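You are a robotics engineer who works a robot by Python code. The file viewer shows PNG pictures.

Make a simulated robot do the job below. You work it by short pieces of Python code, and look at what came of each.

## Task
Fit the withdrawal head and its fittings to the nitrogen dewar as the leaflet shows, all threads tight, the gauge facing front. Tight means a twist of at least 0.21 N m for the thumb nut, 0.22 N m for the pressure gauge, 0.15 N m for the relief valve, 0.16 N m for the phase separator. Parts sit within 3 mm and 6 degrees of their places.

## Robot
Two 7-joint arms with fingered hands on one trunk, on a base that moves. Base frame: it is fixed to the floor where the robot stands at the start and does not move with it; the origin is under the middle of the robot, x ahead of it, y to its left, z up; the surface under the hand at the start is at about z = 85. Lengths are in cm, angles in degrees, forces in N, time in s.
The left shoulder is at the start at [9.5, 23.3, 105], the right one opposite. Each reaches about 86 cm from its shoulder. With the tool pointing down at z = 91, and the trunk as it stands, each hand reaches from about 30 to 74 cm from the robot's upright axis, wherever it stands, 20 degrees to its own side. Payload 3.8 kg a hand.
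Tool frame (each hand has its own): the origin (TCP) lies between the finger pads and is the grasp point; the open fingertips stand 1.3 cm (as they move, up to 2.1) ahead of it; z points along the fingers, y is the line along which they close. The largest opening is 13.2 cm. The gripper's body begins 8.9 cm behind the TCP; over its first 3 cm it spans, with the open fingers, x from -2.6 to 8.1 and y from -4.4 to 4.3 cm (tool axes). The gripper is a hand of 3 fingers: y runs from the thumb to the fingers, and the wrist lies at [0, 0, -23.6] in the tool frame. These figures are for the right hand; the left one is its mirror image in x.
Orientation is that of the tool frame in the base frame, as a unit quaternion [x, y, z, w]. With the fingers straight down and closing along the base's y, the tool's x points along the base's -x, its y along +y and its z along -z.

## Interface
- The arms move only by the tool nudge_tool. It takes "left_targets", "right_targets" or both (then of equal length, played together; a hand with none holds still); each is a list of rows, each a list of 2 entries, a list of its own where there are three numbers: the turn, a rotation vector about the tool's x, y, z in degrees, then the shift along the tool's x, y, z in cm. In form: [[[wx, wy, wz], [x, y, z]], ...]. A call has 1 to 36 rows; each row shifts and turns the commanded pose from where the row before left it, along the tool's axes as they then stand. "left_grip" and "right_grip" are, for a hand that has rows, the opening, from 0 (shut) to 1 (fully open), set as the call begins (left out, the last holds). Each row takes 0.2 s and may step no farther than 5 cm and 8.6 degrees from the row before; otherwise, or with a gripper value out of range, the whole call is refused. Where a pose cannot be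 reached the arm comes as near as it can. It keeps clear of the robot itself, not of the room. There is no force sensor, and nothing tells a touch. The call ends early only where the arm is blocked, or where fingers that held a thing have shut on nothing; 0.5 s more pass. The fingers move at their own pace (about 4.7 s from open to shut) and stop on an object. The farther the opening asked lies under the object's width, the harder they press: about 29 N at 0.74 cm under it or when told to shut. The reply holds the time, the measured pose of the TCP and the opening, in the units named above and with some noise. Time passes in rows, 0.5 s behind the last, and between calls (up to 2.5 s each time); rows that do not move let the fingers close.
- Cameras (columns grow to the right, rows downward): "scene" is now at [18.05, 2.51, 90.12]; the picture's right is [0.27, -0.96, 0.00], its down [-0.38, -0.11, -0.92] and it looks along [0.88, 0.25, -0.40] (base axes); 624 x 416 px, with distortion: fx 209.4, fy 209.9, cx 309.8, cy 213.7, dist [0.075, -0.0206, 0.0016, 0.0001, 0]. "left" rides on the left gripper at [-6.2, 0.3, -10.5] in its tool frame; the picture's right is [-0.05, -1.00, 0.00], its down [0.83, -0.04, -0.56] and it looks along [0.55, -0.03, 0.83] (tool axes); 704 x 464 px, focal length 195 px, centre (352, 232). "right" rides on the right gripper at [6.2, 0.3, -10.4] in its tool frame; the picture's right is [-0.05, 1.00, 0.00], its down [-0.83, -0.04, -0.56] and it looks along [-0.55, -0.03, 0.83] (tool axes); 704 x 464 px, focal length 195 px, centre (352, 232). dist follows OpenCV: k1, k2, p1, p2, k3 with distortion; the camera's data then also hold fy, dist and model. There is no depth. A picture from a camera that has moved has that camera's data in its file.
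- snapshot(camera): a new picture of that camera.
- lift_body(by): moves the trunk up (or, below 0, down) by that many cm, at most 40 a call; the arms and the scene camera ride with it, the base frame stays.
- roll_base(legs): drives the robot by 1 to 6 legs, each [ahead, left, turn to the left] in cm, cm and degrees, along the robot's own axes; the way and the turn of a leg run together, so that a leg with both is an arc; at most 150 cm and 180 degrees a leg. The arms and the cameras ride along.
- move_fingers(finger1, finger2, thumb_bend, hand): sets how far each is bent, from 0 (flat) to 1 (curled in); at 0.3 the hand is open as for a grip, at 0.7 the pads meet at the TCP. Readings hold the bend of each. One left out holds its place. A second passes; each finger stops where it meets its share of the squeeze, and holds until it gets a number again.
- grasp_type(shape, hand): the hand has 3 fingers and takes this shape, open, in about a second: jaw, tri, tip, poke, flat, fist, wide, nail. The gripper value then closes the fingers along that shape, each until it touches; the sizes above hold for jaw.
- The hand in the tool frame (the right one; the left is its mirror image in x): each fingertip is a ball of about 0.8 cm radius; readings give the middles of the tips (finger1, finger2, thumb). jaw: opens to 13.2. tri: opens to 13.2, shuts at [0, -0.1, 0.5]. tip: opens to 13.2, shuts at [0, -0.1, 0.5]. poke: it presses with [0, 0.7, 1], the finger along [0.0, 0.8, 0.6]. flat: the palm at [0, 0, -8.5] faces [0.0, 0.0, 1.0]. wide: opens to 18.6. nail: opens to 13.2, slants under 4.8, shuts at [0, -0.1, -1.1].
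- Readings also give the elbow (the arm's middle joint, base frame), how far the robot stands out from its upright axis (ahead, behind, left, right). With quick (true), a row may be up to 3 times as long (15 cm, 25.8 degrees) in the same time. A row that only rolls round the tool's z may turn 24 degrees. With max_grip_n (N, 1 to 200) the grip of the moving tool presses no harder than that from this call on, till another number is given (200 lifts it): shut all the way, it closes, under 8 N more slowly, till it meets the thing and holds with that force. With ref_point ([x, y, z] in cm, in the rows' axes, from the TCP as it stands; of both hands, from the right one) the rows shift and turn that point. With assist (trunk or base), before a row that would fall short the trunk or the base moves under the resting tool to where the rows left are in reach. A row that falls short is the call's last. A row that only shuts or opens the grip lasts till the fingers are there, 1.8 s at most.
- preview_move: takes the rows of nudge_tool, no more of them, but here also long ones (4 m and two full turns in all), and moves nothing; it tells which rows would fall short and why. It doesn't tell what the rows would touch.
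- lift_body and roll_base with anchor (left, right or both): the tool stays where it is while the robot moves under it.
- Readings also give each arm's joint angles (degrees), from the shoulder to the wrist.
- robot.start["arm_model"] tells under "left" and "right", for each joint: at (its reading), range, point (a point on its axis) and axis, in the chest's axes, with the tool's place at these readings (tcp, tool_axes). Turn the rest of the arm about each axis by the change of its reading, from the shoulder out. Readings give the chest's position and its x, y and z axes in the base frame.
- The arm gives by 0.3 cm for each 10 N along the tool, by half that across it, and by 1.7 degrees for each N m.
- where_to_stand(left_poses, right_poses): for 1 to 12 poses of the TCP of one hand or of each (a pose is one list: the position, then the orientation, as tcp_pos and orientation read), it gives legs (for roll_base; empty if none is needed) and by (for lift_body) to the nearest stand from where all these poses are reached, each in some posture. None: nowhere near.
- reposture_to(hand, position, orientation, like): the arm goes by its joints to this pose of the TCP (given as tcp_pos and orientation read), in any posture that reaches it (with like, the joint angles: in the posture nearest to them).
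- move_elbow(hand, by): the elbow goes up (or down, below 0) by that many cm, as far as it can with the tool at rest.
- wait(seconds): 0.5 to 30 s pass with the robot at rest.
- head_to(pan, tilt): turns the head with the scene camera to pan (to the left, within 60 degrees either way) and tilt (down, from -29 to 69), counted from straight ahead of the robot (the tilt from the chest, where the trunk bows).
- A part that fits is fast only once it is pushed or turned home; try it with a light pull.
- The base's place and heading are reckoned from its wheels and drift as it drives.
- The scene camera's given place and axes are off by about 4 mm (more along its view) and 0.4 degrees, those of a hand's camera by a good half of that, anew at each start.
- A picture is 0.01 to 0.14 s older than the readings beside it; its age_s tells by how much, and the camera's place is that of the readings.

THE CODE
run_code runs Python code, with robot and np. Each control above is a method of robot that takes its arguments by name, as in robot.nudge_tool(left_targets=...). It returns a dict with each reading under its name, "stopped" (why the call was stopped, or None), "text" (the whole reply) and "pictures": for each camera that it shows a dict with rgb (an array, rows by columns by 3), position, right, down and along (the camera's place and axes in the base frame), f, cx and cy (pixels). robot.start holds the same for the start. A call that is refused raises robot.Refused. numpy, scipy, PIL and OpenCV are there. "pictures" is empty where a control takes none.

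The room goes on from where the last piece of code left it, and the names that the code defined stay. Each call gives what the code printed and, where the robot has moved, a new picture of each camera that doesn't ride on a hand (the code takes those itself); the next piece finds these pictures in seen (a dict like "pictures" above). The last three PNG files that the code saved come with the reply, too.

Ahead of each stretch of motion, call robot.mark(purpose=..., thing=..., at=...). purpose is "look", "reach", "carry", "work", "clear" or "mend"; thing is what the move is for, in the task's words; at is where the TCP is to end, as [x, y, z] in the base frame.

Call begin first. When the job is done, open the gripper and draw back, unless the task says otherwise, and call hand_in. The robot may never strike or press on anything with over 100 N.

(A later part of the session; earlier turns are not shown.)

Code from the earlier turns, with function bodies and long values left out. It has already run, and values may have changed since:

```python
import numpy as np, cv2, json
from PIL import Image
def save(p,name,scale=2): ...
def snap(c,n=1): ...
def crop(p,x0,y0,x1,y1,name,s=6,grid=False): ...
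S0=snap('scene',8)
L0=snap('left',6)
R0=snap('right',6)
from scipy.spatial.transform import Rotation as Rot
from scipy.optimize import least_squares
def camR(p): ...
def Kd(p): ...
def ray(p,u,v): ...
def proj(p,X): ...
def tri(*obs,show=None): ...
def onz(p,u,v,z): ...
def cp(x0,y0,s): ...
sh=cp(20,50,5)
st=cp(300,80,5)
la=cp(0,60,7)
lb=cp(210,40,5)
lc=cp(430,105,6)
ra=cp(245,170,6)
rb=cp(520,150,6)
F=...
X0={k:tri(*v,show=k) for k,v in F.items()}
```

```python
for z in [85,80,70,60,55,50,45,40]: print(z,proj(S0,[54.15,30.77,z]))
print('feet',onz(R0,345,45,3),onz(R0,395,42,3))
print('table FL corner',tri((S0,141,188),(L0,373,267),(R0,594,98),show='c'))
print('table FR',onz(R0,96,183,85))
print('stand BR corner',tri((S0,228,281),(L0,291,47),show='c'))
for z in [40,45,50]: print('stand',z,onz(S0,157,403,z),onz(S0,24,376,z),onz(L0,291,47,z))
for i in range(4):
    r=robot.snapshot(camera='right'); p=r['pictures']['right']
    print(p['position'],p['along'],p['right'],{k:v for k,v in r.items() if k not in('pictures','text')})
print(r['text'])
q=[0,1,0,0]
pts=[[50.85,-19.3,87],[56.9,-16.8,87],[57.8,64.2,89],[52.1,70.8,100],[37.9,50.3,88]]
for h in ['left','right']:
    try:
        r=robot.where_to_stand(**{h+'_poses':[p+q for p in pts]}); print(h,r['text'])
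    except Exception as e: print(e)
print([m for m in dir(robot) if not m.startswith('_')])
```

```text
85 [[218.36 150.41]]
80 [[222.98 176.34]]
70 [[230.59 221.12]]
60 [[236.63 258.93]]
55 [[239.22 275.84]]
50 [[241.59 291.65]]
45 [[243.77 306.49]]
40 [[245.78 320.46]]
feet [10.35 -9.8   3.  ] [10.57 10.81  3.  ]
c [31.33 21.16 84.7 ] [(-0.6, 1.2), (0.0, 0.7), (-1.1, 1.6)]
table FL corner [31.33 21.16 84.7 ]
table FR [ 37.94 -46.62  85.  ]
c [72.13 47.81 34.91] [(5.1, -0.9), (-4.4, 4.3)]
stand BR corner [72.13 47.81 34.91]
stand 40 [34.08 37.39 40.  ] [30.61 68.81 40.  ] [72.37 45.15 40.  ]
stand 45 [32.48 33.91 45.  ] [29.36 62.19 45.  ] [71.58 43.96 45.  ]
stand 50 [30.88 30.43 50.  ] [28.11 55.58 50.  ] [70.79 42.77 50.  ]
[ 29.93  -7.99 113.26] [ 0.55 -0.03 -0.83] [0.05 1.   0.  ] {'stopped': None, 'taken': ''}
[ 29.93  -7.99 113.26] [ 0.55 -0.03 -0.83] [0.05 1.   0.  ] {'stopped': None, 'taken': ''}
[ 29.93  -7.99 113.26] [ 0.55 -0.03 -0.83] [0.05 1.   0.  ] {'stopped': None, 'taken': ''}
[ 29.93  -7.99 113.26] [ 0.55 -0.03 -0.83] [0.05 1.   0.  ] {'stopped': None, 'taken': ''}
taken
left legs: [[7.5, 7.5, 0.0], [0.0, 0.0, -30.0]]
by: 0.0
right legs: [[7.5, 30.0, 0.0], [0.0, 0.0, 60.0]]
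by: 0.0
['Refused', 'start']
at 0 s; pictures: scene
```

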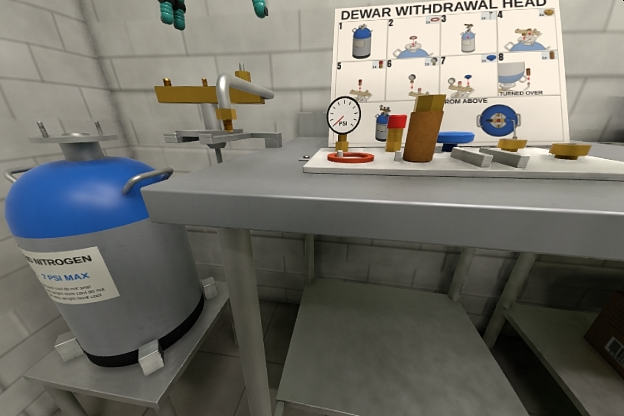

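```python
from PIL import ImageDraw
def pose(r,h): return np.array(r[h+'_tcp_pos'],float), Rot.from_quat(r[h+'_orientation']).as_matrix()
def tips(r,h):
    p,R=pose(r,h); return p+np.array(r[h+'_fingertips'])@R.T
def circ(c,r,n=48,ax=(0,0,1)):
    ax=np.array(ax,float); ax/=np.linalg.norm(ax); a=np.cross(ax,[0,1,0] if abs(ax[1])<0.9 else [1,0,0]); a/=np.linalg.norm(a); b=np.cross(ax,a)
    t=np.linspace(0,2*np.pi,n+1)[:,None]; return np.array(c,float)+r*(np.cos(t)*a+np.sin(t)*b)
def ball(p,c,r):
    d=np.array(c)-p['position']; D=np.linalg.norm(d); return circ(np.array(c)-d/D*r*r/D, r*np.sqrt(1-(r/D)**2),ax=d)
def view(p,box,s,curves=(),pts=(),grid=10):
    x0,y0,x1,y1=[int(v) for v in box]
    im=Image.fromarray(p['rgb']).crop((x0,y0,x1,y1)).resize(((x1-x0)*s,(y1-y0)*s),Image.BICUBIC); d=ImageDraw.Draw(im)
    T=lambda uv:[((u-x0+.5)*s,(v-y0+.5)*s) for u,v in uv]
    for c in curves: d.line(T(proj(p,c)),fill=(255,0,255),width=1)
    for q in pts:
        (X,Y),=T(proj(p,q)); d.line([(X-5,Y),(X+5,Y)],fill=(0,255,0)); d.line([(X,Y-5),(X,Y+5)],fill=(0,255,0))
    if grid:
        for x in range((x0//grid+1)*grid,x1,grid):
            X=(x-x0+0.5)*s; d.line([(X,0),(X,8)],fill=(255,0,255)); d.text((X+2,8),str(x),fill=(255,0,255))
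        for y in range((y0//grid+1)*grid,y1,grid):
            Y=(y-y0+0.5)*s; d.line([(0,Y),(8,Y)],fill=(255,0,255)); d.text((10,Y-5),str(y),fill=(255,0,255))
    return im
def around(p,X,w,h=None):
    u,v=proj(p,X)[0]; h=h or w; return (int(u-w/2),int(v-h/2),int(u-w/2)+w,int(v-h/2)+h)
def tile(ims,name,cols=None):
    cols=cols or len(ims); W=max(i.width for i in ims); H=max(i.height for i in ims); rows=-(-len(ims)//cols)
    o=Image.new('RGB',(W*cols,H*rows))
    for k,i in enumerate(ims): o.paste(i,((k%cols)*W,(k//cols)*H))
    o.save(name)
r0=robot.start
tl,tr=tips(r0,'left'),tips(r0,'right')
ims=[]
for p,c in [(L0,tl[0]),(L0,tl[1]),(L0,tl[2]),(R0,tr[0]),(R0,tr[1]),(R0,tr[2]),(R0,tl[2]),(L0,tr[0]),(L0,tr[2]),(S0,tl[0]),(S0,tl[2])]:
    b=around(p,c,50); print(b)
    ims.append(view(p,b,8,[ball(p,t,0.8) for t in list(tl)+list(tr) if (t-p['position'])@p['along']>0]))
tile(ims,'a.png',4)
print('wall',onz(R0,604,0,0),onz(R0,573,88,0))
```

```text
(205, 168, 255, 218)
(216, 202, 266, 252)
(446, 197, 496, 247)
(448, 173, 498, 223)
(438, 206, 488, 256)
(212, 201, 262, 251)
(602, 343, 652, 393)
(530, 322, 580, 372)
(649, 322, 699, 372)
(157, -3, 207, 47)
(239, -17, 289, 33)
wall [ 2.5  91.68  0.  ] [30.32 95.46  0.  ]
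at 0 s; pictures: a.png
```

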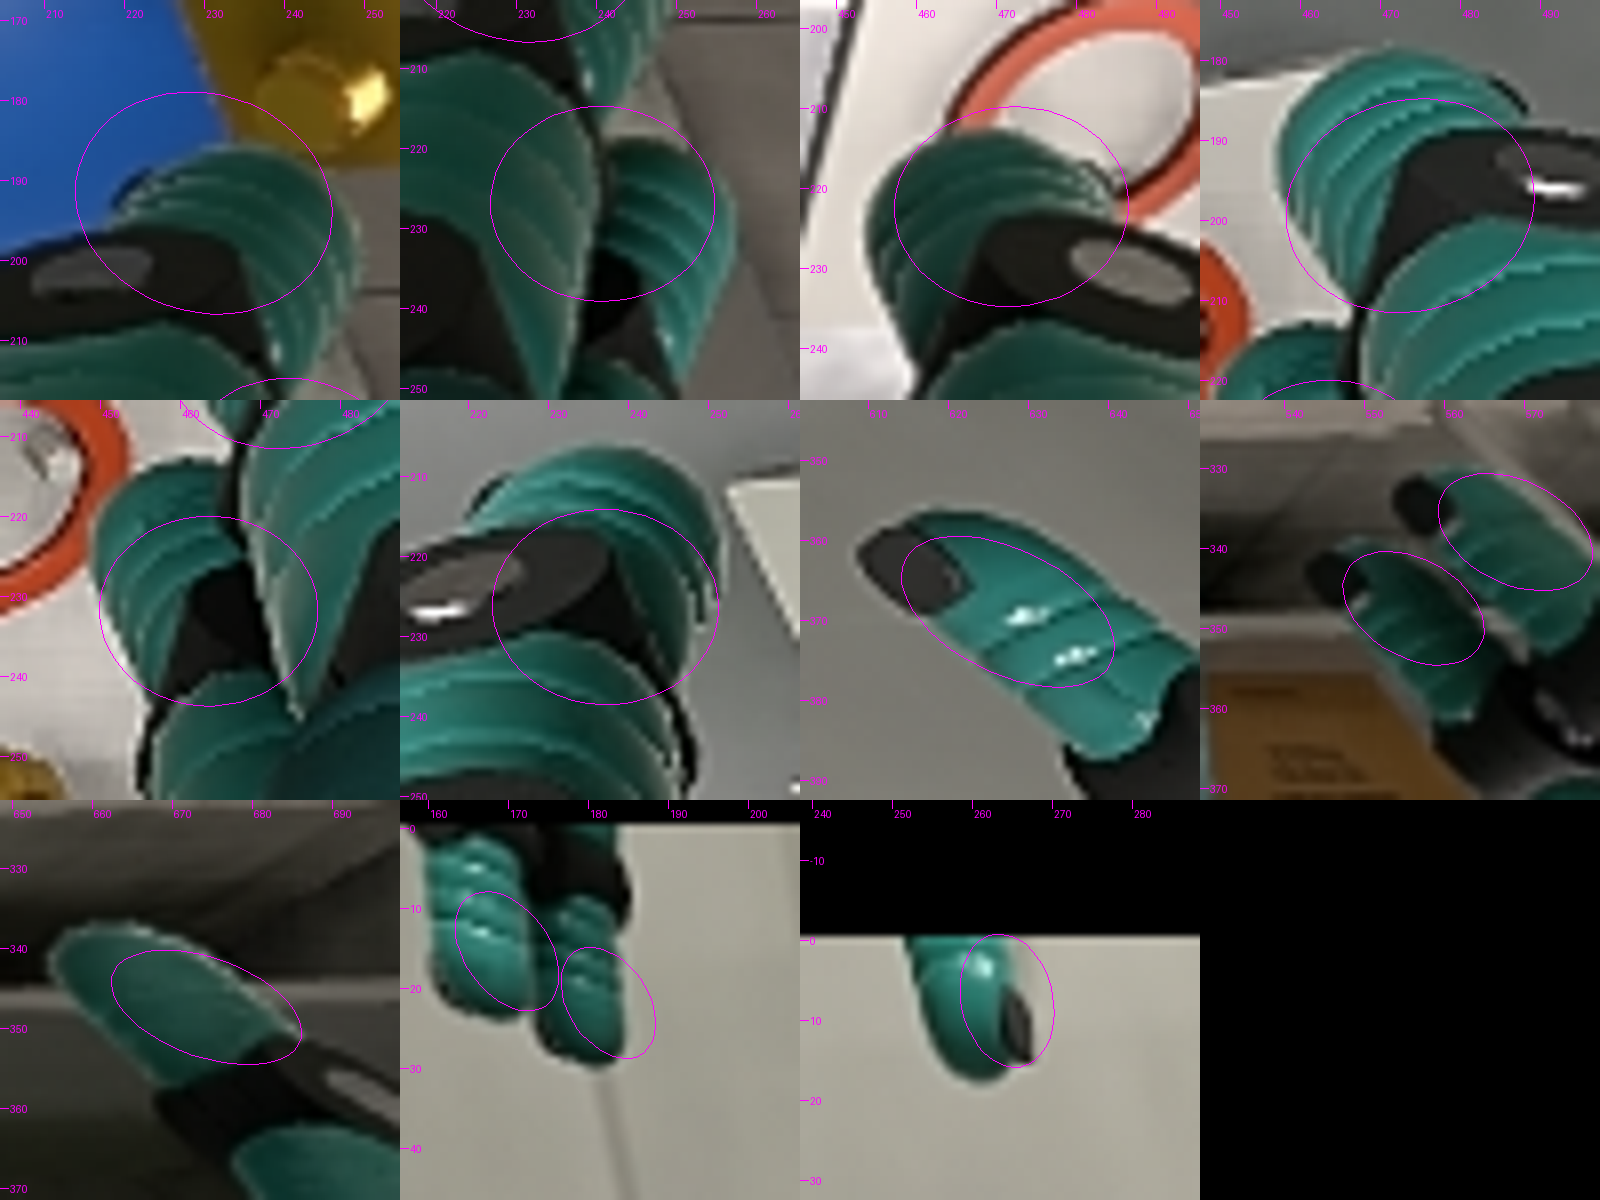

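```python
AM=robot.start['arm_model']
def chest(r): return np.array(r['chest position'],float), np.array(r['chest axes'],float).T
def fk(h,q,ch=None,full=False):
    m=AM[h]; R=np.eye(3); t=np.zeros(3); pts=[];axs=[]
    for i in range(7):
        a=np.array(m['axis'][i]); a=a/np.linalg.norm(a); c=np.array(m['point'][i])
        pts.append(R@c+t); axs.append(R@a)
        Ri=Rot.from_rotvec(a*np.radians(q[i]-m['at'][i])).as_matrix()
        t=R@(c-Ri@c)+t; R=R@Ri
    U,_,Vt=np.linalg.svd(np.array(m['tool_axes']).T)
    p=R@np.array(m['tcp'])+t; Rt=R@(U@Vt); pts=np.array(pts); axs=np.array(axs)
    if ch is not None: p=ch[0]+ch[1]@p; Rt=ch[1]@Rt; pts=ch[0]+pts@ch[1].T; axs=axs@ch[1].T
    return (p,Rt,pts,axs) if full else (p,Rt)
for h in ['left','right']:
    p,R,pts,axs=fk(h,r0[h+'_joint angles'],chest(r0),True); print(p,r0[h+'_tcp_pos']); print(np.round(R,3)); print(pts, np.linalg.norm(np.diff(pts,axis=0),axis=1))
def ik(h,p,R,ch,q0,it=80):
    q=np.array(q0,float); lo,hi=np.array(AM[h]['range']).T
    for k in range(it):
        pc,Rc,pts,axs=fk(h,q,ch,True)
        e=np.r_[p-pc,20*Rot.from_matrix(R@Rc.T).as_rotvec()]
        if np.linalg.norm(e)<0.01: break
        J=np.vstack([np.cross(axs,pc-pts).T,20*axs.T]); act=np.ones(7,bool)
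        for _ in range(3):
            Ja=J*act; dq=np.degrees(Ja.T@np.linalg.solve(Ja@Ja.T+1.0*np.eye(6),e))
            bad=((q<=lo+2.001)&(dq<0))|((q>=hi-2.001)&(dq>0))
            if not bad.any(): break
            act&=~bad
        dq*=min(1,20/max(1e-9,np.abs(dq).max())); q=np.clip(q+dq,lo+2,hi-2)
    return q,np.linalg.norm(e)
# bundle adjustment of the three start views
def adj(p,d):
    q=dict(p); R=camR(p); q['position']=p['position']+R@d[:3]; R2=R@Rot.from_rotvec(np.radians(d[3:6])).as_matrix()
    q['right'],q['down'],q['along']=R2.T; return q
cams=[S0,L0,R0]; keys=[k for k in F if k not in('ring','wheel_top')]
sig=np.array([[.4,.4,.8,.4,.4,.4],[.25,.25,.4,.25,.25,.25],[.25,.25,.4,.25,.25,.25]])
def res(x):
    d=x[:18].reshape(3,6); cs={id(c):adj(c,d[i]) for i,c in enumerate(cams)}; X=x[18:].reshape(-1,3); o=[(d/sig).ravel()]
    for k,Xk in zip(keys,X):
        for p,u,v in F[k]: o.append((proj(cs[id(p)],Xk)[0]-[u,v])/0.4)
    return np.concatenate(o)
s=least_squares(res,np.r_[np.zeros(18),np.concatenate([X0[k] for k in keys])],loss='soft_l1')
d=s.x[:18].reshape(3,6); print(d); cs={id(c):adj(c,d[i]) for i,c in enumerate(cams)}
X1={k:tri(*[(cs[id(p)],u,v) for p,u,v in F[k]],show=k) for k in F}
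S0a,L0a,R0a=[cs[id(c)] for c in cams]
```

```text
[ 54.35  26.77 104.78] [54.5, 26.78, 104.76]
[[-1.  0. -0.]
 [ 0.  1.  0.]
 [ 0.  0. -1.]]
[[  6.56  17.41 103.03]
 [  9.52  23.34 104.96]
 [ 16.09  29.9  107.66]
 [ 33.11  43.05 115.11]
 [ 41.11  39.39 119.82]
 [ 54.37  26.76 128.42]
 [ 54.37  26.76 122.91]] [ 6.91  9.67 22.76  9.97 20.23  5.51]
[ 36.25  -8.3  102.76] [36.39, -8.28, 102.73]
[[-1.  0.  0.]
 [ 0.  1. -0.]
 [-0. -0. -1.]]
[[  6.56 -17.37 103.03]
 [  9.53 -23.33 104.85]
 [ 18.02 -27.51 106.82]
 [ 38.6  -34.96 113.06]
 [ 39.66 -26.48 118.21]
 [ 36.23  -8.3  126.39]
 [ 36.23  -8.3  120.89]] [ 6.91  9.66 22.77  9.98 20.23  5.5 ]
[[ 0.34  0.12 -0.71 -0.49  0.09  0.41]
 [-0.01  0.03 -0.09 -0.05 -0.01  0.13]
 [ 0.12  0.01  0.1  -0.23  0.12 -0.1 ]]
studF_top [47.89 63.28 89.46] [(0.3, 0.2), (-0.2, 0.3)]
studB_top [57.88 64.17 89.52] [(-0.4, -0.2), (0.5, -0.4)]
studF_bot [47.83 63.4  86.79] [(0.1, 0.0), (-0.0, 0.0)]
studB_bot [57.82 64.29 86.82] [(-0.1, -0.0), (0.1, -0.1)]
gstud_top [53.52 37.6  96.53] [(0.2, 0.1), (-0.2, 0.2)]
rstud_top [54.19 30.7  96.54] [(-0.0, -0.1), (-0.1, -0.1), (-0.1, -0.1)]
stem_top [54.84 23.71 98.44] [(-0.1, 0.2), (0.2, 0.2), (0.0, 0.2)]
outlet_bot [39.32 17.24 89.31] [(-0.5, -1.7), (0.4, -1.3), (0.8, -1.5)]
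holeF [49.27 30.19 88.7 ] [(0.0, -0.0), (0.1, -0.0)]
nutF_top [ 50.74 -19.67  87.17] [(0.1, 0.1), (0.1, 0.0), (0.1, 0.0)]
nutB_top [ 56.86 -17.12  87.16] [(-0.0, -0.1), (-0.1, -0.1), (-0.1, -0.1)]
sep_top [46.54 -3.5  92.45] [(-0.4, 0.1), (0.2, 0.1), (-0.2, -0.1)]
relief_top [54.99 -1.38 90.69] [(0.3, 0.2), (-0.9, 0.3), (0.1, 0.5)]
wheel_top [55.76 -9.24 88.16] [(-0.1, 1.3), (0.1, 0.9), (0.3, 0.9)]
trayFL [40.43  9.14 85.58] [(-0.1, 0.0), (0.1, -0.0)]
trayFR [ 43.82 -24.43  85.56] [(0.2, -0.0), (0.1, -0.1)]
trayBL [58.16 10.97 85.49] [(-0.2, 0.1), (0.3, -0.0)]
bar_FRT [54.   20.74 95.34] [(-0.1, 0.1), (-0.1, 0.0)]
bar_BRT [56.25 20.98 95.34] [(0.1, -0.1), (0.1, -0.1)]
ring [46.25  4.44 86.05] [(-0.4, 0.7), (-0.5, 1.0), (-0.4, 0.8)]
pin2 [45.89 -1.26 86.68] [(0.7, 0.5), (-0.2, 0.2), (0.5, 0.4)]
at 0 s; pictures: none, as the robot has not moved
```

```python
def V(*a): return np.array(a,float)
def Rz(a): return Rot.from_euler('z',a,degrees=True).as_matrix()
def cyl(c,r,z0,z1,n=48): return [circ([c[0],c[1],z0],r,n),circ([c[0],c[1],z1],r,n)]
def box(c,yaw,x0,x1,y0,y1,z0,z1):
    R=Rz(yaw); o=V(c[0],c[1],0); q=[(x0,y0),(x1,y0),(x1,y1),(x0,y1),(x0,y0)]
    return [np.array([o+R@V(x,y,z) for x,y in q]) for z in(z0,z1)]+[np.array([o+R@V(x,y,z0),o+R@V(x,y,z1)]) for x,y in q[:4]]
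cv=cyl(X1['ring'],2.8,85.6,86.0)+cyl(X1['ring'],2.0,85.6,86.0)+cyl(X1['nutF_top'],1.5,86.2,87.17)+cyl(X1['nutF_top'],.8,85.6,86.2)+cyl(X1['sep_top'],1.5,85.6,91.2)+cyl(X1['sep_top'],1.35,91.2,92.45)+cyl(X1['relief_top'],1.25,89.0,90.69)+cyl(X1['relief_top'],1.05,85.6,87)+cyl(X1['wheel_top'],2.6,87,87.8)+cyl(X1['wheel_top'],1,85.6,86.8)
view(S0a,(300,85,610,180),5,cv).save('a.png'); view(R0a,(270,190,480,300),7,cv).save('b.png'); view(L0a,(440,125,704,250),6,cv).save('c.png')
```

```text
at 0 s; pictures: a.png, b.png, c.png
```

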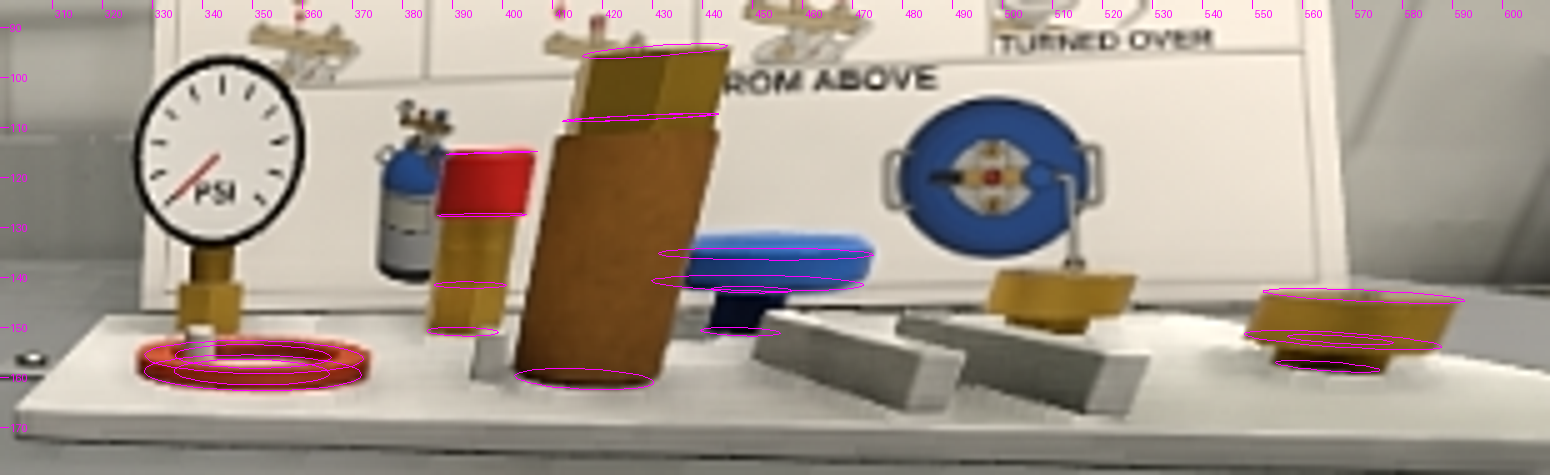

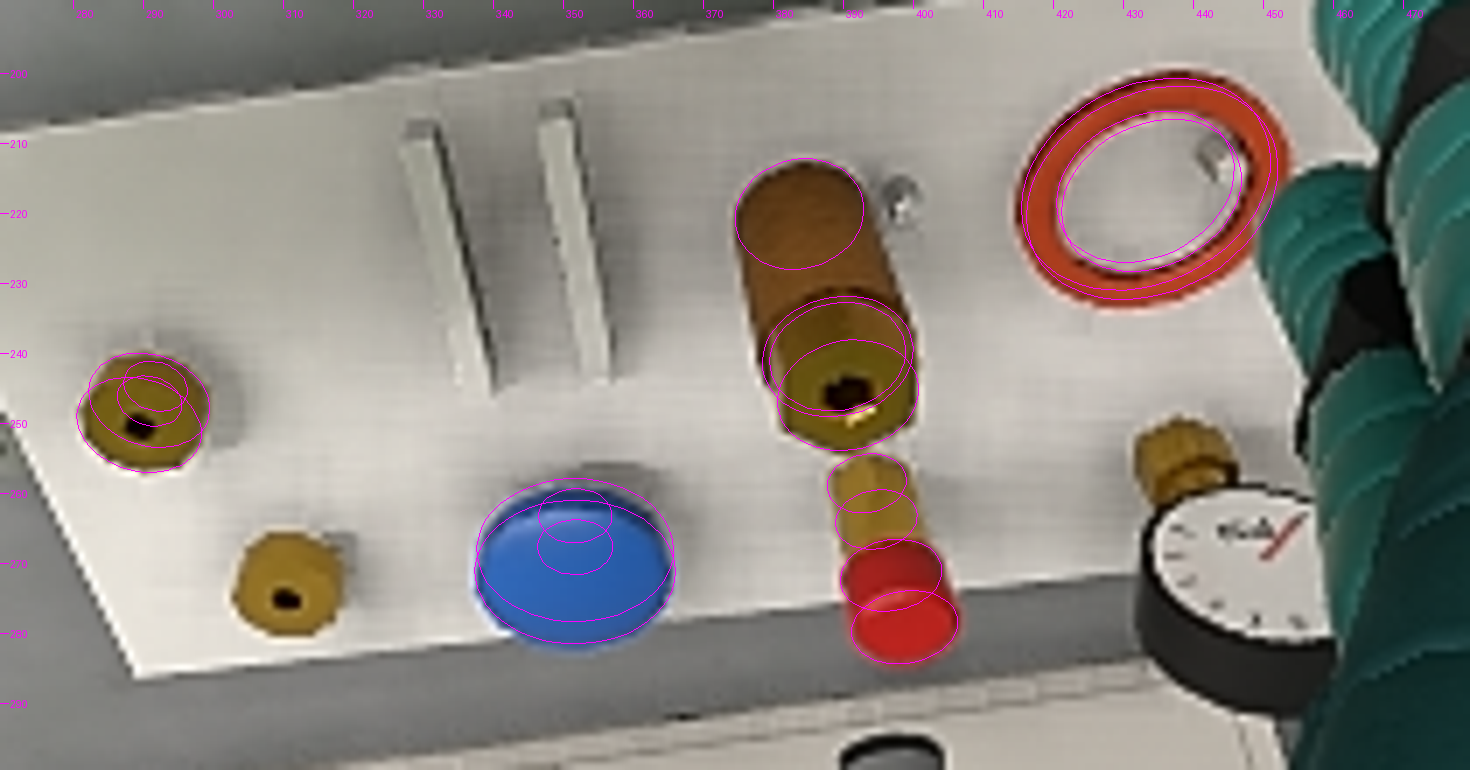

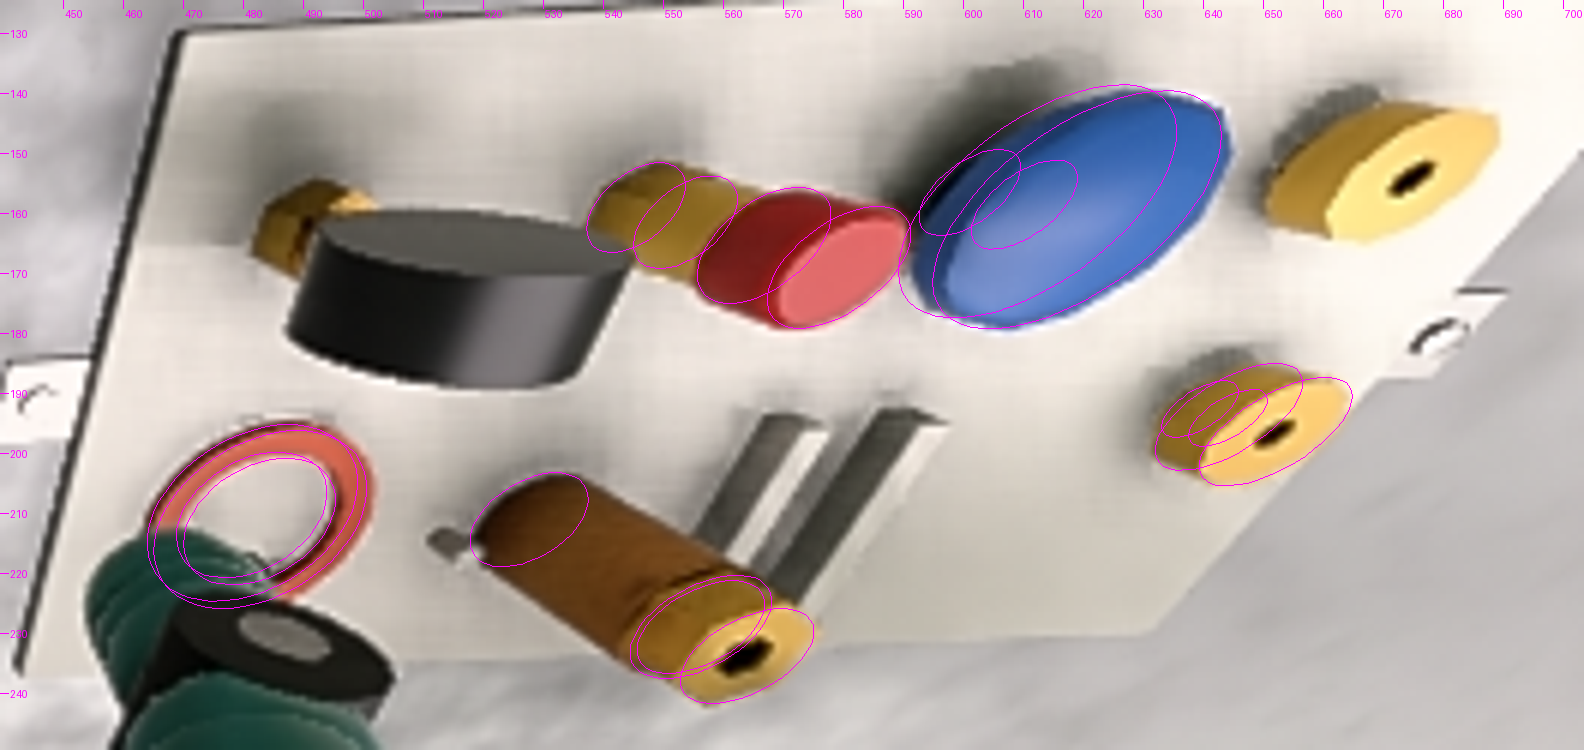

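```python
YAW=5.75
RD=np.diag([-1.,1,-1])
def Rdown(a): return Rz(a)@RD      # fingers down, turned a deg (ccw from above) from the start pose
def Q(R): return Rot.from_matrix(R).as_quat().tolist()
for h in ['left','right']:
  for z in [120,125,130,135,140]:
    for a in [90]:
        R=Rdown(YAW+a)
        ps=[[54.3,29.5,95]+Q(R),[54.3,29.5,z]+Q(R),[53,62.5,z]+Q(R),[53,62.5,95]+Q(R)]
        r=robot.where_to_stand(**{h+'_poses':ps}); print(h,z,a,r['text'].replace('\n',' '))
r=robot.preview_move(right_targets=[[[0,0,0],[0,0,-25]]]); print(r['text'])
r=robot.preview_move(left_targets=[[[0,0,0],[0,0,-25]]]); print(r['text']); print(r.keys())
crop(S0,440,5,502,60,'a.png',16); crop(L0,560,0,704,90,'b.png',9)
```

```text
left 120 90 legs: [[7.5, 30.0, 0.0], [0.0, 0.0, -15.0]] by: 10.0
left 125 90 legs: [[7.5, 30.0, 0.0], [0.0, 0.0, -30.0]] by: 10.0
left 130 90 legs: [[7.5, 30.0, 0.0], [0.0, 0.0, -30.0]] by: 10.0
left 135 90 legs: [[7.5, 37.5, 0.0], [0.0, 0.0, -60.0]] by: 10.0
left 140 90 legs: None by: None
right 120 90 legs: [[7.5, 60.0, 0.0], [0.0, 0.0, 15.0]] by: 10.0
right 125 90 legs: [[7.5, 52.5, 0.0], [0.0, 0.0, 30.0]] by: 10.0
right 130 90 legs: [[7.5, 60.0, 0.0], [0.0, 0.0, 30.0]] by: 10.0
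right 135 90 legs: [[7.5, 52.5, 0.0], [0.0, 0.0, 60.0]] by: 10.0
right 140 90 legs: None by: None
right hand would fall short: row 1 (row 1: joint 1, 6 at its end (1 is at the shoulder); short by 6.1 cm and 0.0 degrees; the last pose is in reach with the trunk moved by 5.0 cm; with assist the robot looks for a place from which the rows are in reach)
right fingertips at the last pose, as now bent (base frame): [[35.1, -0.9, 127.2], [37.5, -0.9, 127.2], [36.3, -15.8, 127.3]]
left hand would fall short: row 1 (row 1: joint 1, 6 at its end (1 is at the shoulder); short by 9.7 cm and 0.0 degrees; the last pose is in reach with the trunk moved by 10.0 cm; with assist the robot looks for a place from which the rows are in reach)
left fingertips at the last pose, as now bent (base frame): [[55.6, 34.2, 129.3], [53.2, 34.2, 129.3], [54.4, 19.3, 129.4]]
dict_keys(['stopped', 'text', 'left hand would fall short', 'left fingertips at the last pose, as now bent (base frame)', 'pictures'])
at 0 s; pictures: scene, a.png, b.png
```

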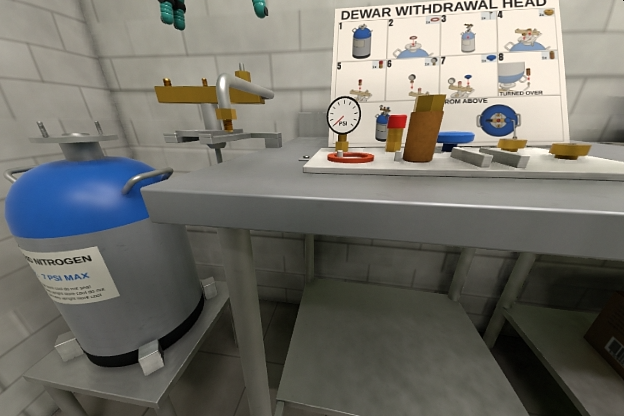

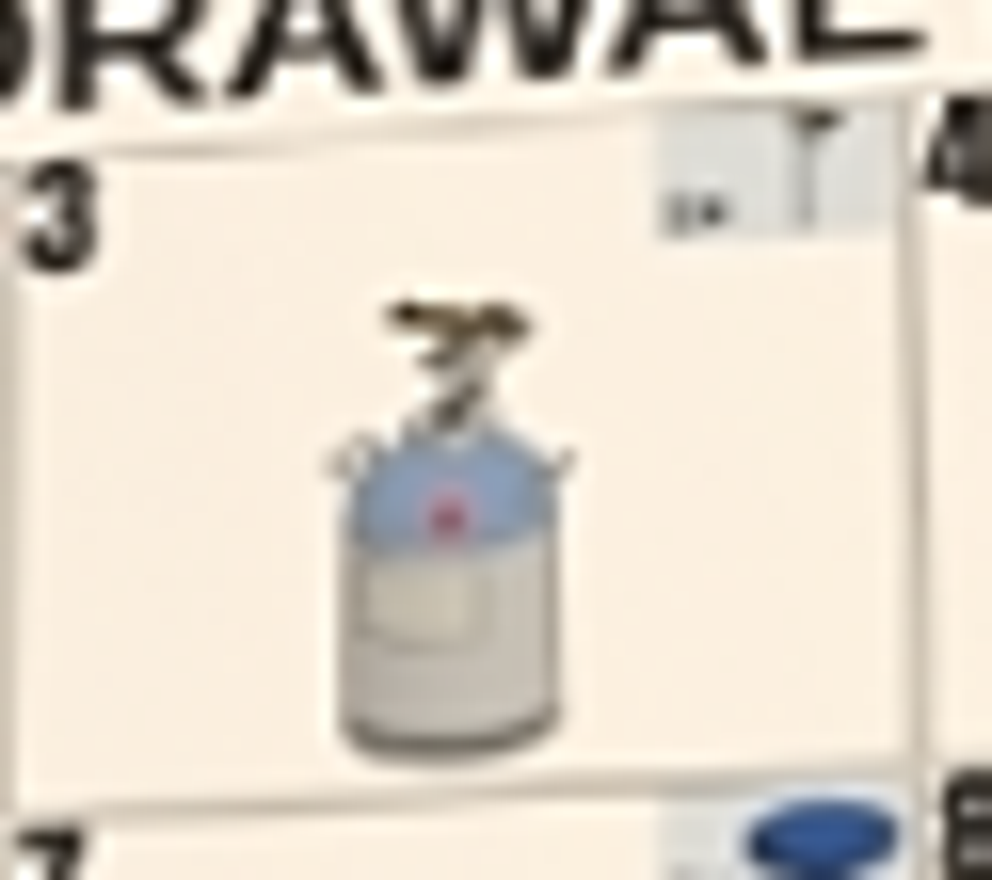

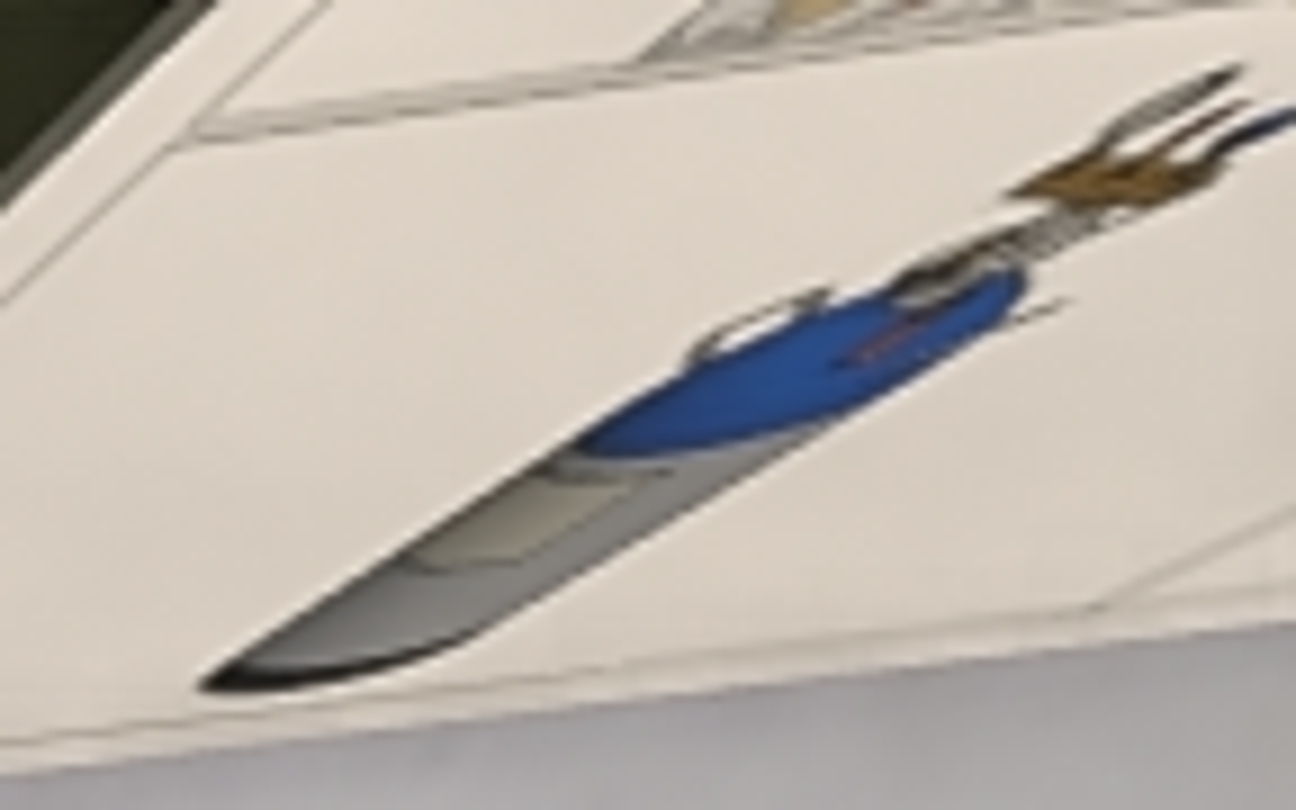

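```python
r=robot.preview_move(left_targets=[[[0,0,90],[10,0,0]]]); print(r['text'])
from scipy.spatial.transform import Slerp
CMD={h:pose(r0,h) for h in ['left','right']}
LAST=dict(r0); LOG=[]; PICS=[]
def rows_from(h,poses):
    p,R=CMD[h]; rows=[]
    for q,Rq in poses:
        rows.append([np.degrees(Rot.from_matrix(R.T@Rq).as_rotvec()).tolist(),(R.T@(q-p)).tolist()]); p,R=q,Rq
    return rows
def path(h,wps,v=3.5,w=7.0,blend=4.0,n=None,start=None):
    """smooth poses through waypoints (corners rounded), eased at both ends; v cm/row, w deg/row at most"""
    s0=start or CMD[h]
    P=[np.array(s0[0],float)]+[np.array(a,float) for a,_ in wps]; Rs=[s0[1]]
    for _,R in wps: Rs.append(Rs[-1] if R is None else R)
    L=[max(np.linalg.norm(P[i+1]-P[i])/v,np.degrees(Rot.from_matrix(Rs[i].T@Rs[i+1]).magnitude())/w,1e-3) for i in range(len(wps))]
    T=np.r_[0,np.cumsum(L)]; sl=Slerp(T,Rot.from_matrix(np.array(Rs))); P=np.array(P)
    lin=lambda t:np.array([np.interp(t,T,P[:,k]) for k in range(3)])
    def pos(t):
        for i in range(1,len(T)-1):
            b=min(blend/v,L[i-1]/2,L[i]/2)
            if b>0 and abs(t-T[i])<b:
                u=(t-T[i]+b)/(2*b); return (1-u)**2*lin(T[i]-b)+2*u*(1-u)*P[i]+u*u*lin(T[i]+b)
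        return lin(t)
    N=n or max(2,int(np.ceil(T[-1]+1.6)))
    wt=np.minimum(1,np.minimum(np.arange(N)+1,N-np.arange(N))*0.4); ts=np.clip(np.cumsum(wt)/wt.sum()*T[-1],0,T[-1])
    return [(pos(t),sl(t).as_matrix()) for t in ts]
def yaw_of(R): M=R@RD.T; return np.degrees(np.arctan2(M[1,0],M[0,0]))
def report(h,r=None):
    r=r or LAST; p,R=pose(r,h); pc,Rc=CMD[h]
    print(f"t={r['t']} {h} p={p} yaw={yaw_of(R):.1f} dp={p-pc} dR={np.degrees(Rot.from_matrix(R@Rc.T).as_rotvec())} w={r[h+'_gripper_width']} q={r[h+'_joint angles']} elb={r[h+'_elbow']}"+(f" STOP {r['stopped']}" if r['stopped'] else ''))
def note(r):
    LAST.update({k:v for k,v in r.items() if k!='pictures'}); LOG.append(dict(LAST,cmd=dict(CMD)))
def run(h,poses,grip=None,force=None,quiet=False,**kw):
    for i in range(0,len(poses),36):
        ps=poses[i:i+36]; a={h+'_targets':rows_from(h,ps)}; a.update(kw)
        if grip is not None: a[h+'_grip']=float(np.clip(grip/13.2,0,1))
        if force is not None: a['max_grip_n']=force
        r=robot.nudge_tool(**a); CMD[h]=ps[-1]; note(r)
        if r['stopped']: print(r['text']); report(h); raise RuntimeError('stopped')
    if not quiet: report(h)
    return r
def go(h,wps,grip=None,force=None,quiet=False,**kw): return run(h,path(h,wps,**kw),grip,force,quiet)
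def prev(h,poses):
    t=robot.preview_move(**{h+'_targets':rows_from(h,poses)})['text']; print(t.split('\n')[0]); return 'fall short' not in t
def shot(c,n=4,tag=''):
    p=snap(c,n); p['cam']=c; p['tag']=tag; p['rd']=dict(LAST); p['cmd']=dict(CMD); p['id']=len(PICS); PICS.append(p); return p
for c,p in zip(['scene','left','right'],[S0,L0,R0]): p.update(cam=c,tag='start',rd=dict(r0),cmd=dict(CMD),id=len(PICS)); PICS.append(p)
ring=X1['ring'].copy()
ps=path('left',[([48.5,10.5,103.5],Rdown(28)),([ring[0],ring[1],95],Rdown(35))])
print(len(ps)); prev('left',ps)
```

```text
every row is in reach
left fingertips at the last pose, as now bent (base frame): [[51.8, 25.6, 104.3], [51.8, 28.0, 104.3], [36.9, 26.8, 104.4]]
10
every row is in reach
at 0 s; pictures: scene
```

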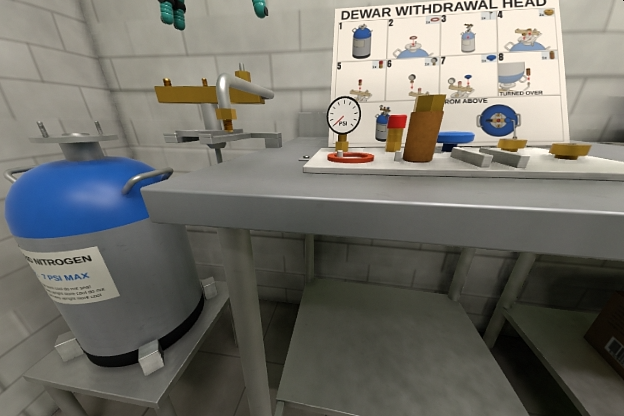

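```python
robot.mark(purpose='reach',thing='gasket',at=[ring[0],ring[1],87.7])
r=run('left',ps,grip=7.4); print(r['text'])
L1=shot('left'); S1=shot('scene'); R1=shot('right')
def rel(p):
    t,R=pose(p['rd'],p['cam']); return R.T@(p['position']-t), R.T@camR(p)
for p in (L0,L1,R0,R1): a,b=rel(p); print(a,np.round(b.T,4).tolist())
save(L1,'a.png'); save(R1,'b.png'); save(S1,'c.png')
```

```text
t=2.5 left p=[46.15  4.51 95.08] yaw=35.2 dp=[-0.1   0.07  0.08] dR=[ 0.36 -0.01  0.17] w=7.3 q=[137.4, 53.3, -82.1, 102.6, -67.6, 90.2, 24.1] elb=[38.02, 32.93, 117.58]
t: 2.5
left_tcp_pos: [46.15, 4.51, 95.08]
left_orientation: [-0.302, 0.953, 0.003, 0.001]
left_gripper_width: 7.3
left_shape: jaw
left_bend: [0.48, 0.48, 0.48]
left_fingertips: [[-1.15, 4.49, 0.56], [1.23, 4.57, 0.46], [0.03, -4.61, 0.39]]
left_joint angles: [137.4, 53.3, -82.1, 102.6, -67.6, 90.2, 24.1]
left_elbow: [38.02, 32.93, 117.58]
right_tcp_pos: [36.38, -8.29, 102.73]
right_orientation: [0.001, 1.0, -0.001, 0.0]
right_gripper_width: 13.2
right_shape: jaw
right_bend: [0.3, 0.3, 0.3]
right_fingertips: [[1.18, 7.39, 0.47], [-1.25, 7.4, 0.43], [0.04, -7.58, 0.36]]
right_joint angles: [124.6, 53.7, -45.3, 117.1, 118.3, -113.8, 10.7]
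right_elbow: [38.55, -34.97, 112.98]
left joints allow a turn about the tool's z of: [200.0, -160.0]
trunk travel left (down, up): [-34.1, 14.1]
robot x, y, heading: [0.11, 0.21, 0.0]
stands out: [53.7, 28.0, 38.8, 42.1]
chest position: [4.8, 0.01, 104.07]
chest axes: [[0.8681, 0.0001, -0.4964], [0.0, 1.0, 0.0001], [0.4964, -0.0001, 0.8681]]
head pan, tilt: [15.5, 23.4]
[ -6.02   0.48 -10.33] [[-0.0544, -0.9985, -0.0006], [0.83, -0.0449, -0.5559], [0.555, -0.0308, 0.8313]]
[ -6.17   0.43 -10.37] [[-0.0525, -0.9986, -0.0015], [0.8304, -0.0428, -0.5555], [0.5547, -0.0304, 0.8315]]
[  6.46   0.26 -10.53] [[-0.0524, 0.9986, -0.0022], [-0.8303, -0.0448, -0.5555], [-0.5549, -0.0273, 0.8315]]
[  6.46   0.26 -10.54] [[-0.0524, 0.9986, -0.0023], [-0.8302, -0.0448, -0.5556], [-0.555, -0.0272, 0.8314]]
at 2 s; pictures: scene, a.png, b.png, c.png
```

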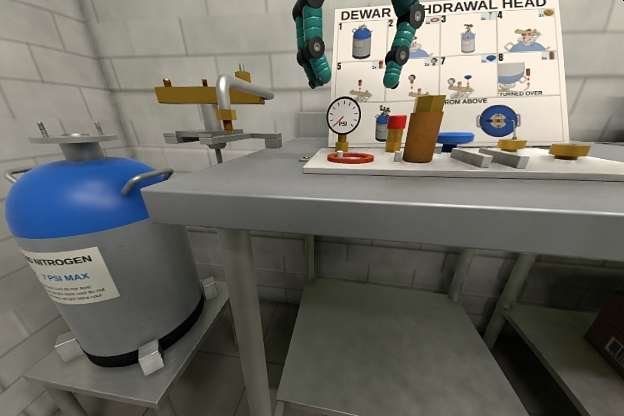

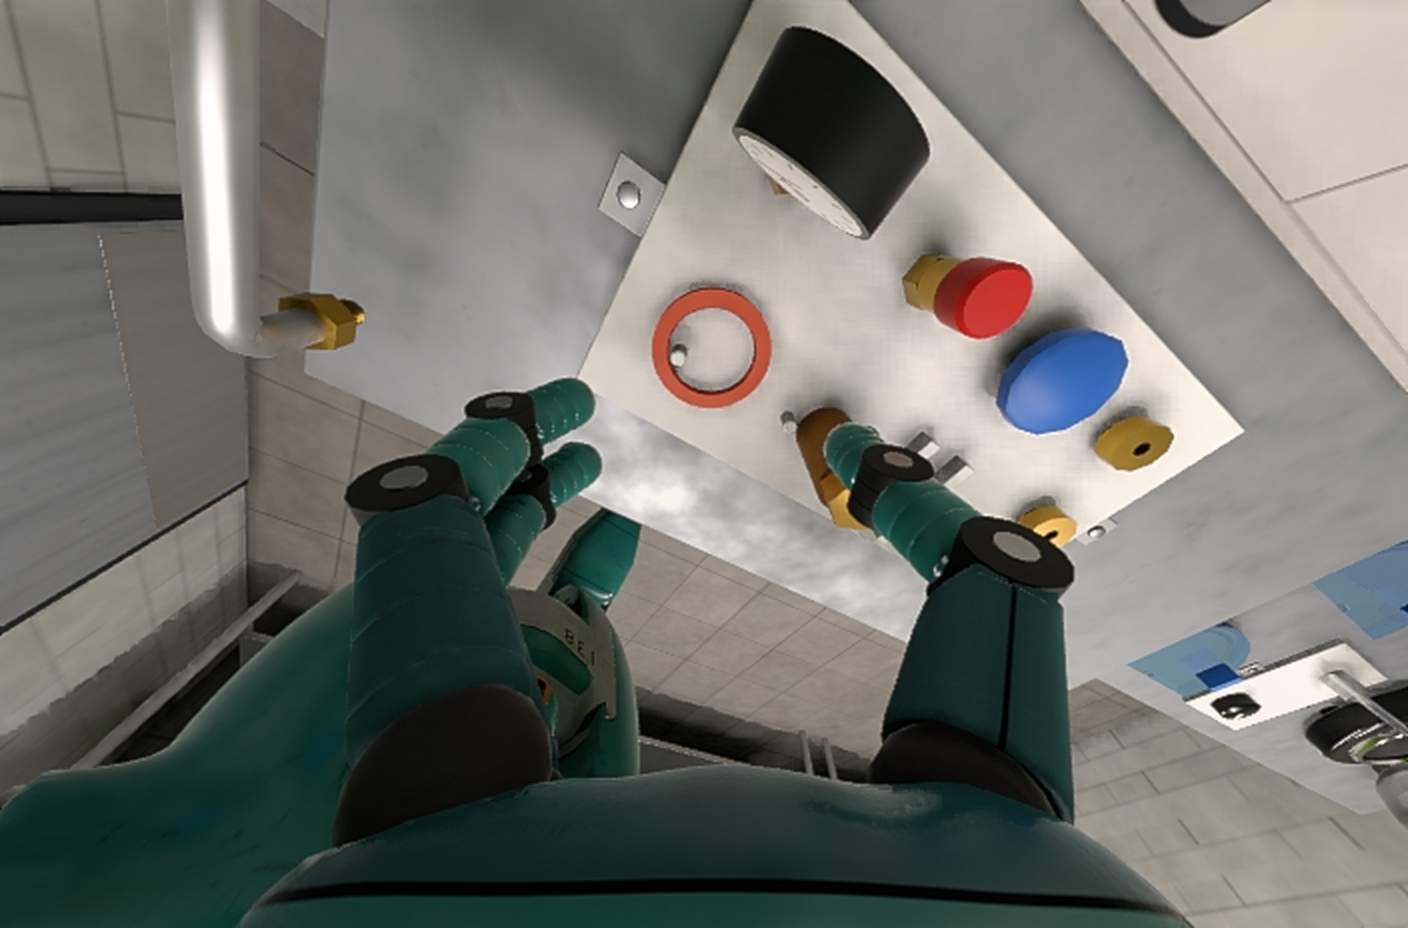

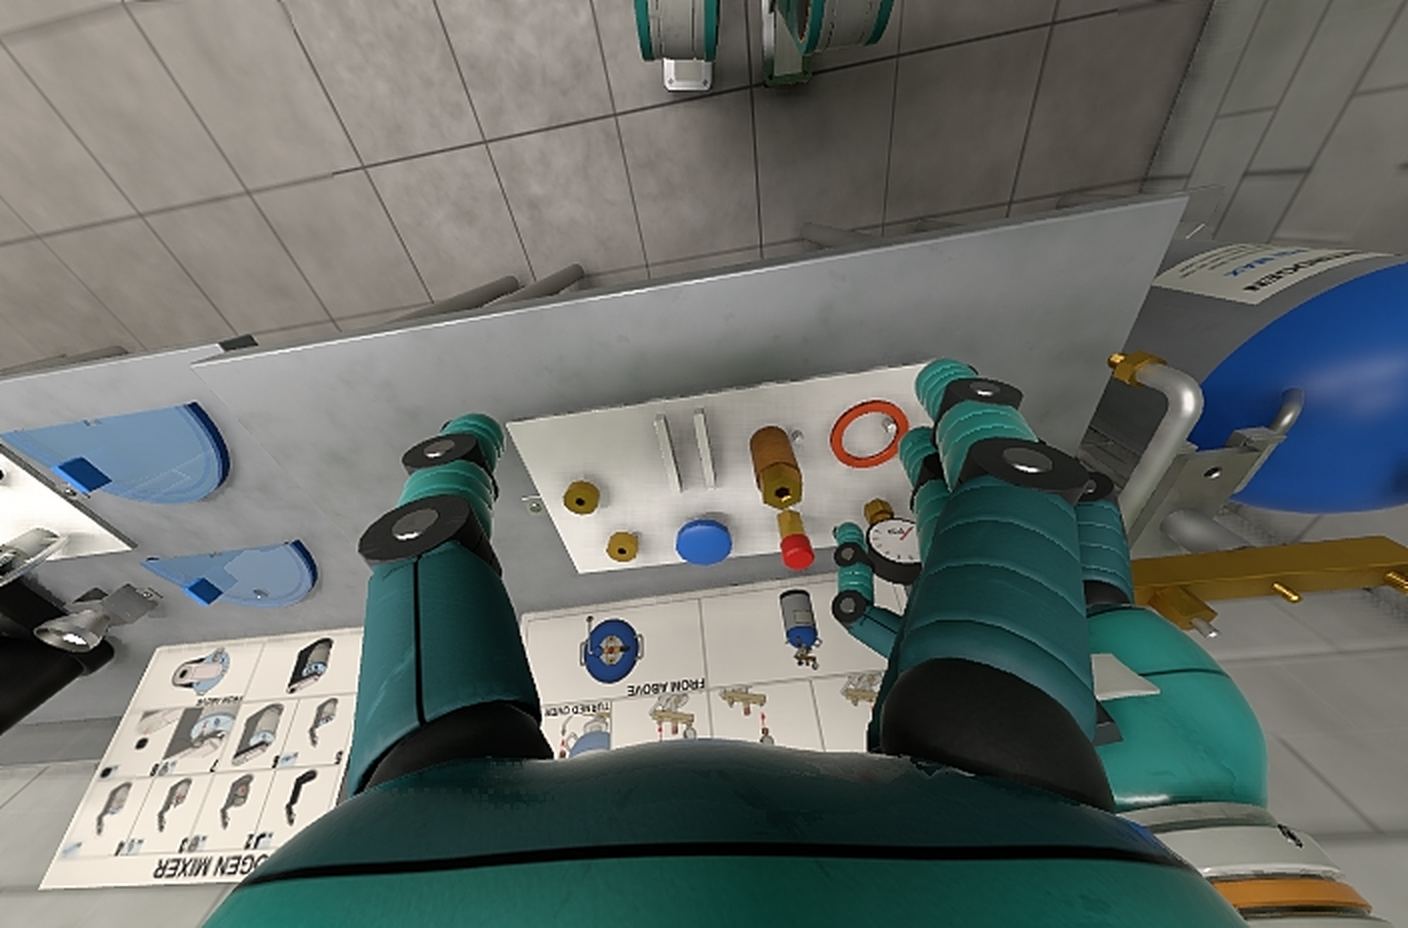

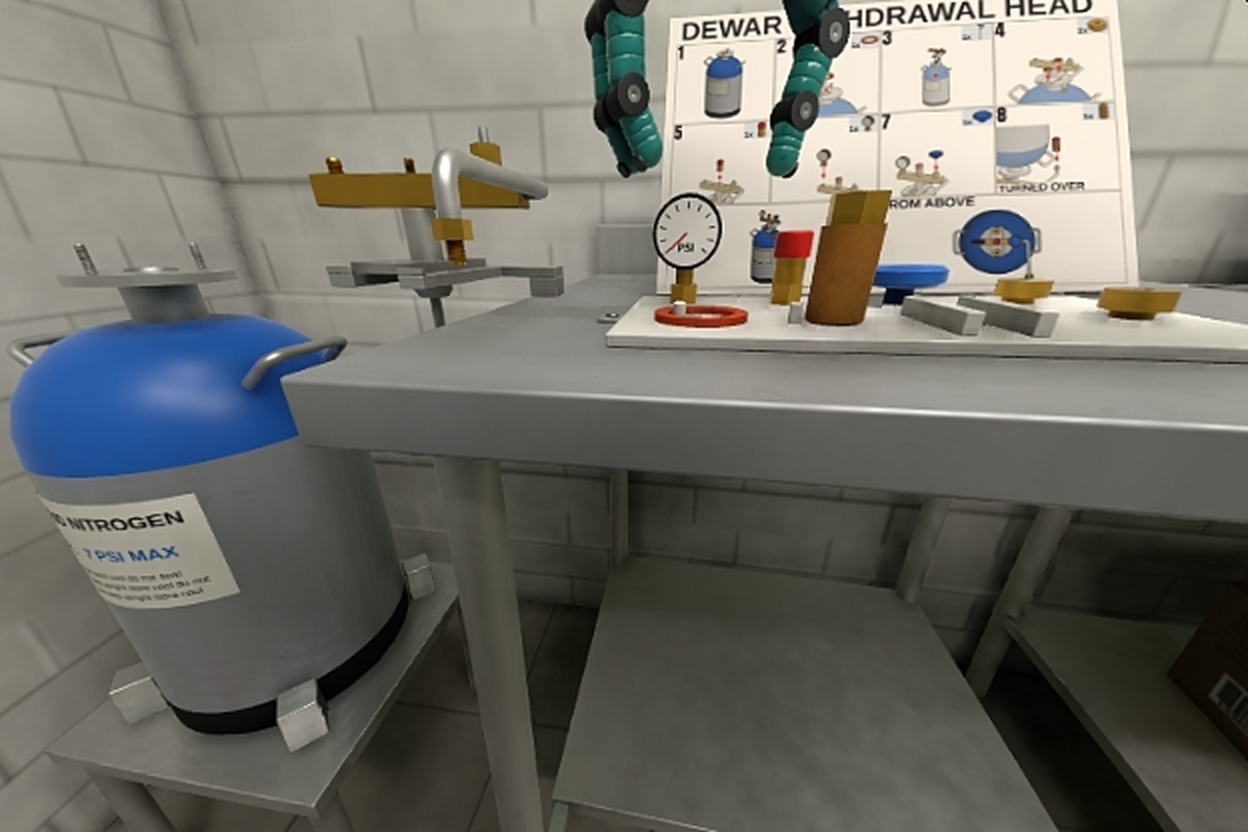

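```python
from scipy.ndimage import map_coordinates, gaussian_filter
def edges(p,curve,k=2.5,mask=None,chan=None):
    """subpixel edge points near a projected 3D polyline: returns idx, uv, normal, strength"""
    uv=proj(p,curve); t=np.gradient(uv,axis=0); t/=np.linalg.norm(t,axis=1)[:,None]+1e-9; nr=np.c_[t[:,1],-t[:,0]]
    im=p['rgb'].astype(float)
    im=im if chan is None else (im@np.array(chan,float))[...,None]
    s=np.arange(-k-.5,k+.51,.1); Pt=uv[:,None,:]+s[None,:,None]*nr[:,None,:]
    prof=np.stack([map_coordinates(gaussian_filter(im[...,c],0.5),[Pt[...,1],Pt[...,0]],order=3,mode='nearest') for c in range(im.shape[2])],-1)
    g=np.linalg.norm(prof[:,10:]-prof[:,:-10],axis=-1); ss=s[5:-5]; j=g.argmax(1); ok=(j>0)&(j<len(ss)-1)
    if mask is not None: ok&=mask
    return np.where(ok)[0],(uv+ss[j][:,None]*nr)[ok],nr[ok],g.max(1)[ok]
def efit(items,x0,ks=(3,1.5,1),thr=6,prior=None,verbose=True):
    """items: (picture, fn(x)->curve[, chan])"""
    x=np.array(x0,float)
    for k in ks:
        E=[]
        for it in items:
            p,fn=it[:2]; i,uv,nr,g=edges(p,fn(x),k,chan=it[2] if len(it)>2 else None); m=g>thr; E.append((p,fn,i[m],uv[m],nr[m]))
        def f(x):
            o=[((proj(p,fn(x))[i]-uv)*nr).sum(1) for p,fn,i,uv,nr in E]
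            if prior is not None: o.append((x-np.array(x0))/np.array(prior)*0.3)
            return np.concatenate(o)
        s=least_squares(f,x,loss='cauchy',f_scale=0.3); x=s.x
    if verbose: print('fit',np.round(x,3).tolist(),'med',round(float(np.median(np.abs(s.fun))),2),[len(e[2]) for e in E])
    return x
RED=(1,-1,0)
L1a=adj(L1,d[1])
for p in (L1,L1a,R0a):
    efit([(p,lambda x:circ([x[0],x[1],86.0],x[2]),RED)],[46.25,4.44,3.0],ks=(4,2,1))
ims=[view(L1a,around(L1a,X1[k],40),10,pts=[X1[k]]) for k in ['nutF_top','nutB_top','relief_top','outlet_bot','trayFL','pin2']]
ims+= [view(L1a,(600,195,640,235),10),view(L1a,(295,75,335,120),9)]
for k in ['nutF_top','nutB_top','relief_top','outlet_bot','trayFL','pin2']: print(k,around(L1a,X1[k],40))
tile(ims,'a.png',4)
S1a=adj(S1,d[0]); tl=tips(LAST,'left')
view(S1a,(280,0,450,170),7,[ball(S1a,t,.8) for t in tl]).save('b.png')
view(L1a,(160,130,550,330),4,[ball(L1a,t,.8) for t in tl]+cyl(ring,3,85.6,86.1)).save('c.png')
```

```text
fit [46.265, 4.333, 3.0] med 0.09 [49]
fit [46.253, 4.318, 3.014] med 0.09 [49]
fit [46.246, 4.472, 3.025] med 0.21 [45]
nutF_top (504, 246, 544, 286)
nutB_top (548, 203, 588, 243)
relief_top (474, 130, 514, 170)
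outlet_bot (155, 137, 195, 177)
trayFL (266, 169, 306, 209)
pin2 (373, 192, 413, 232)
at 2 s; pictures: a.png, b.png, c.png
```

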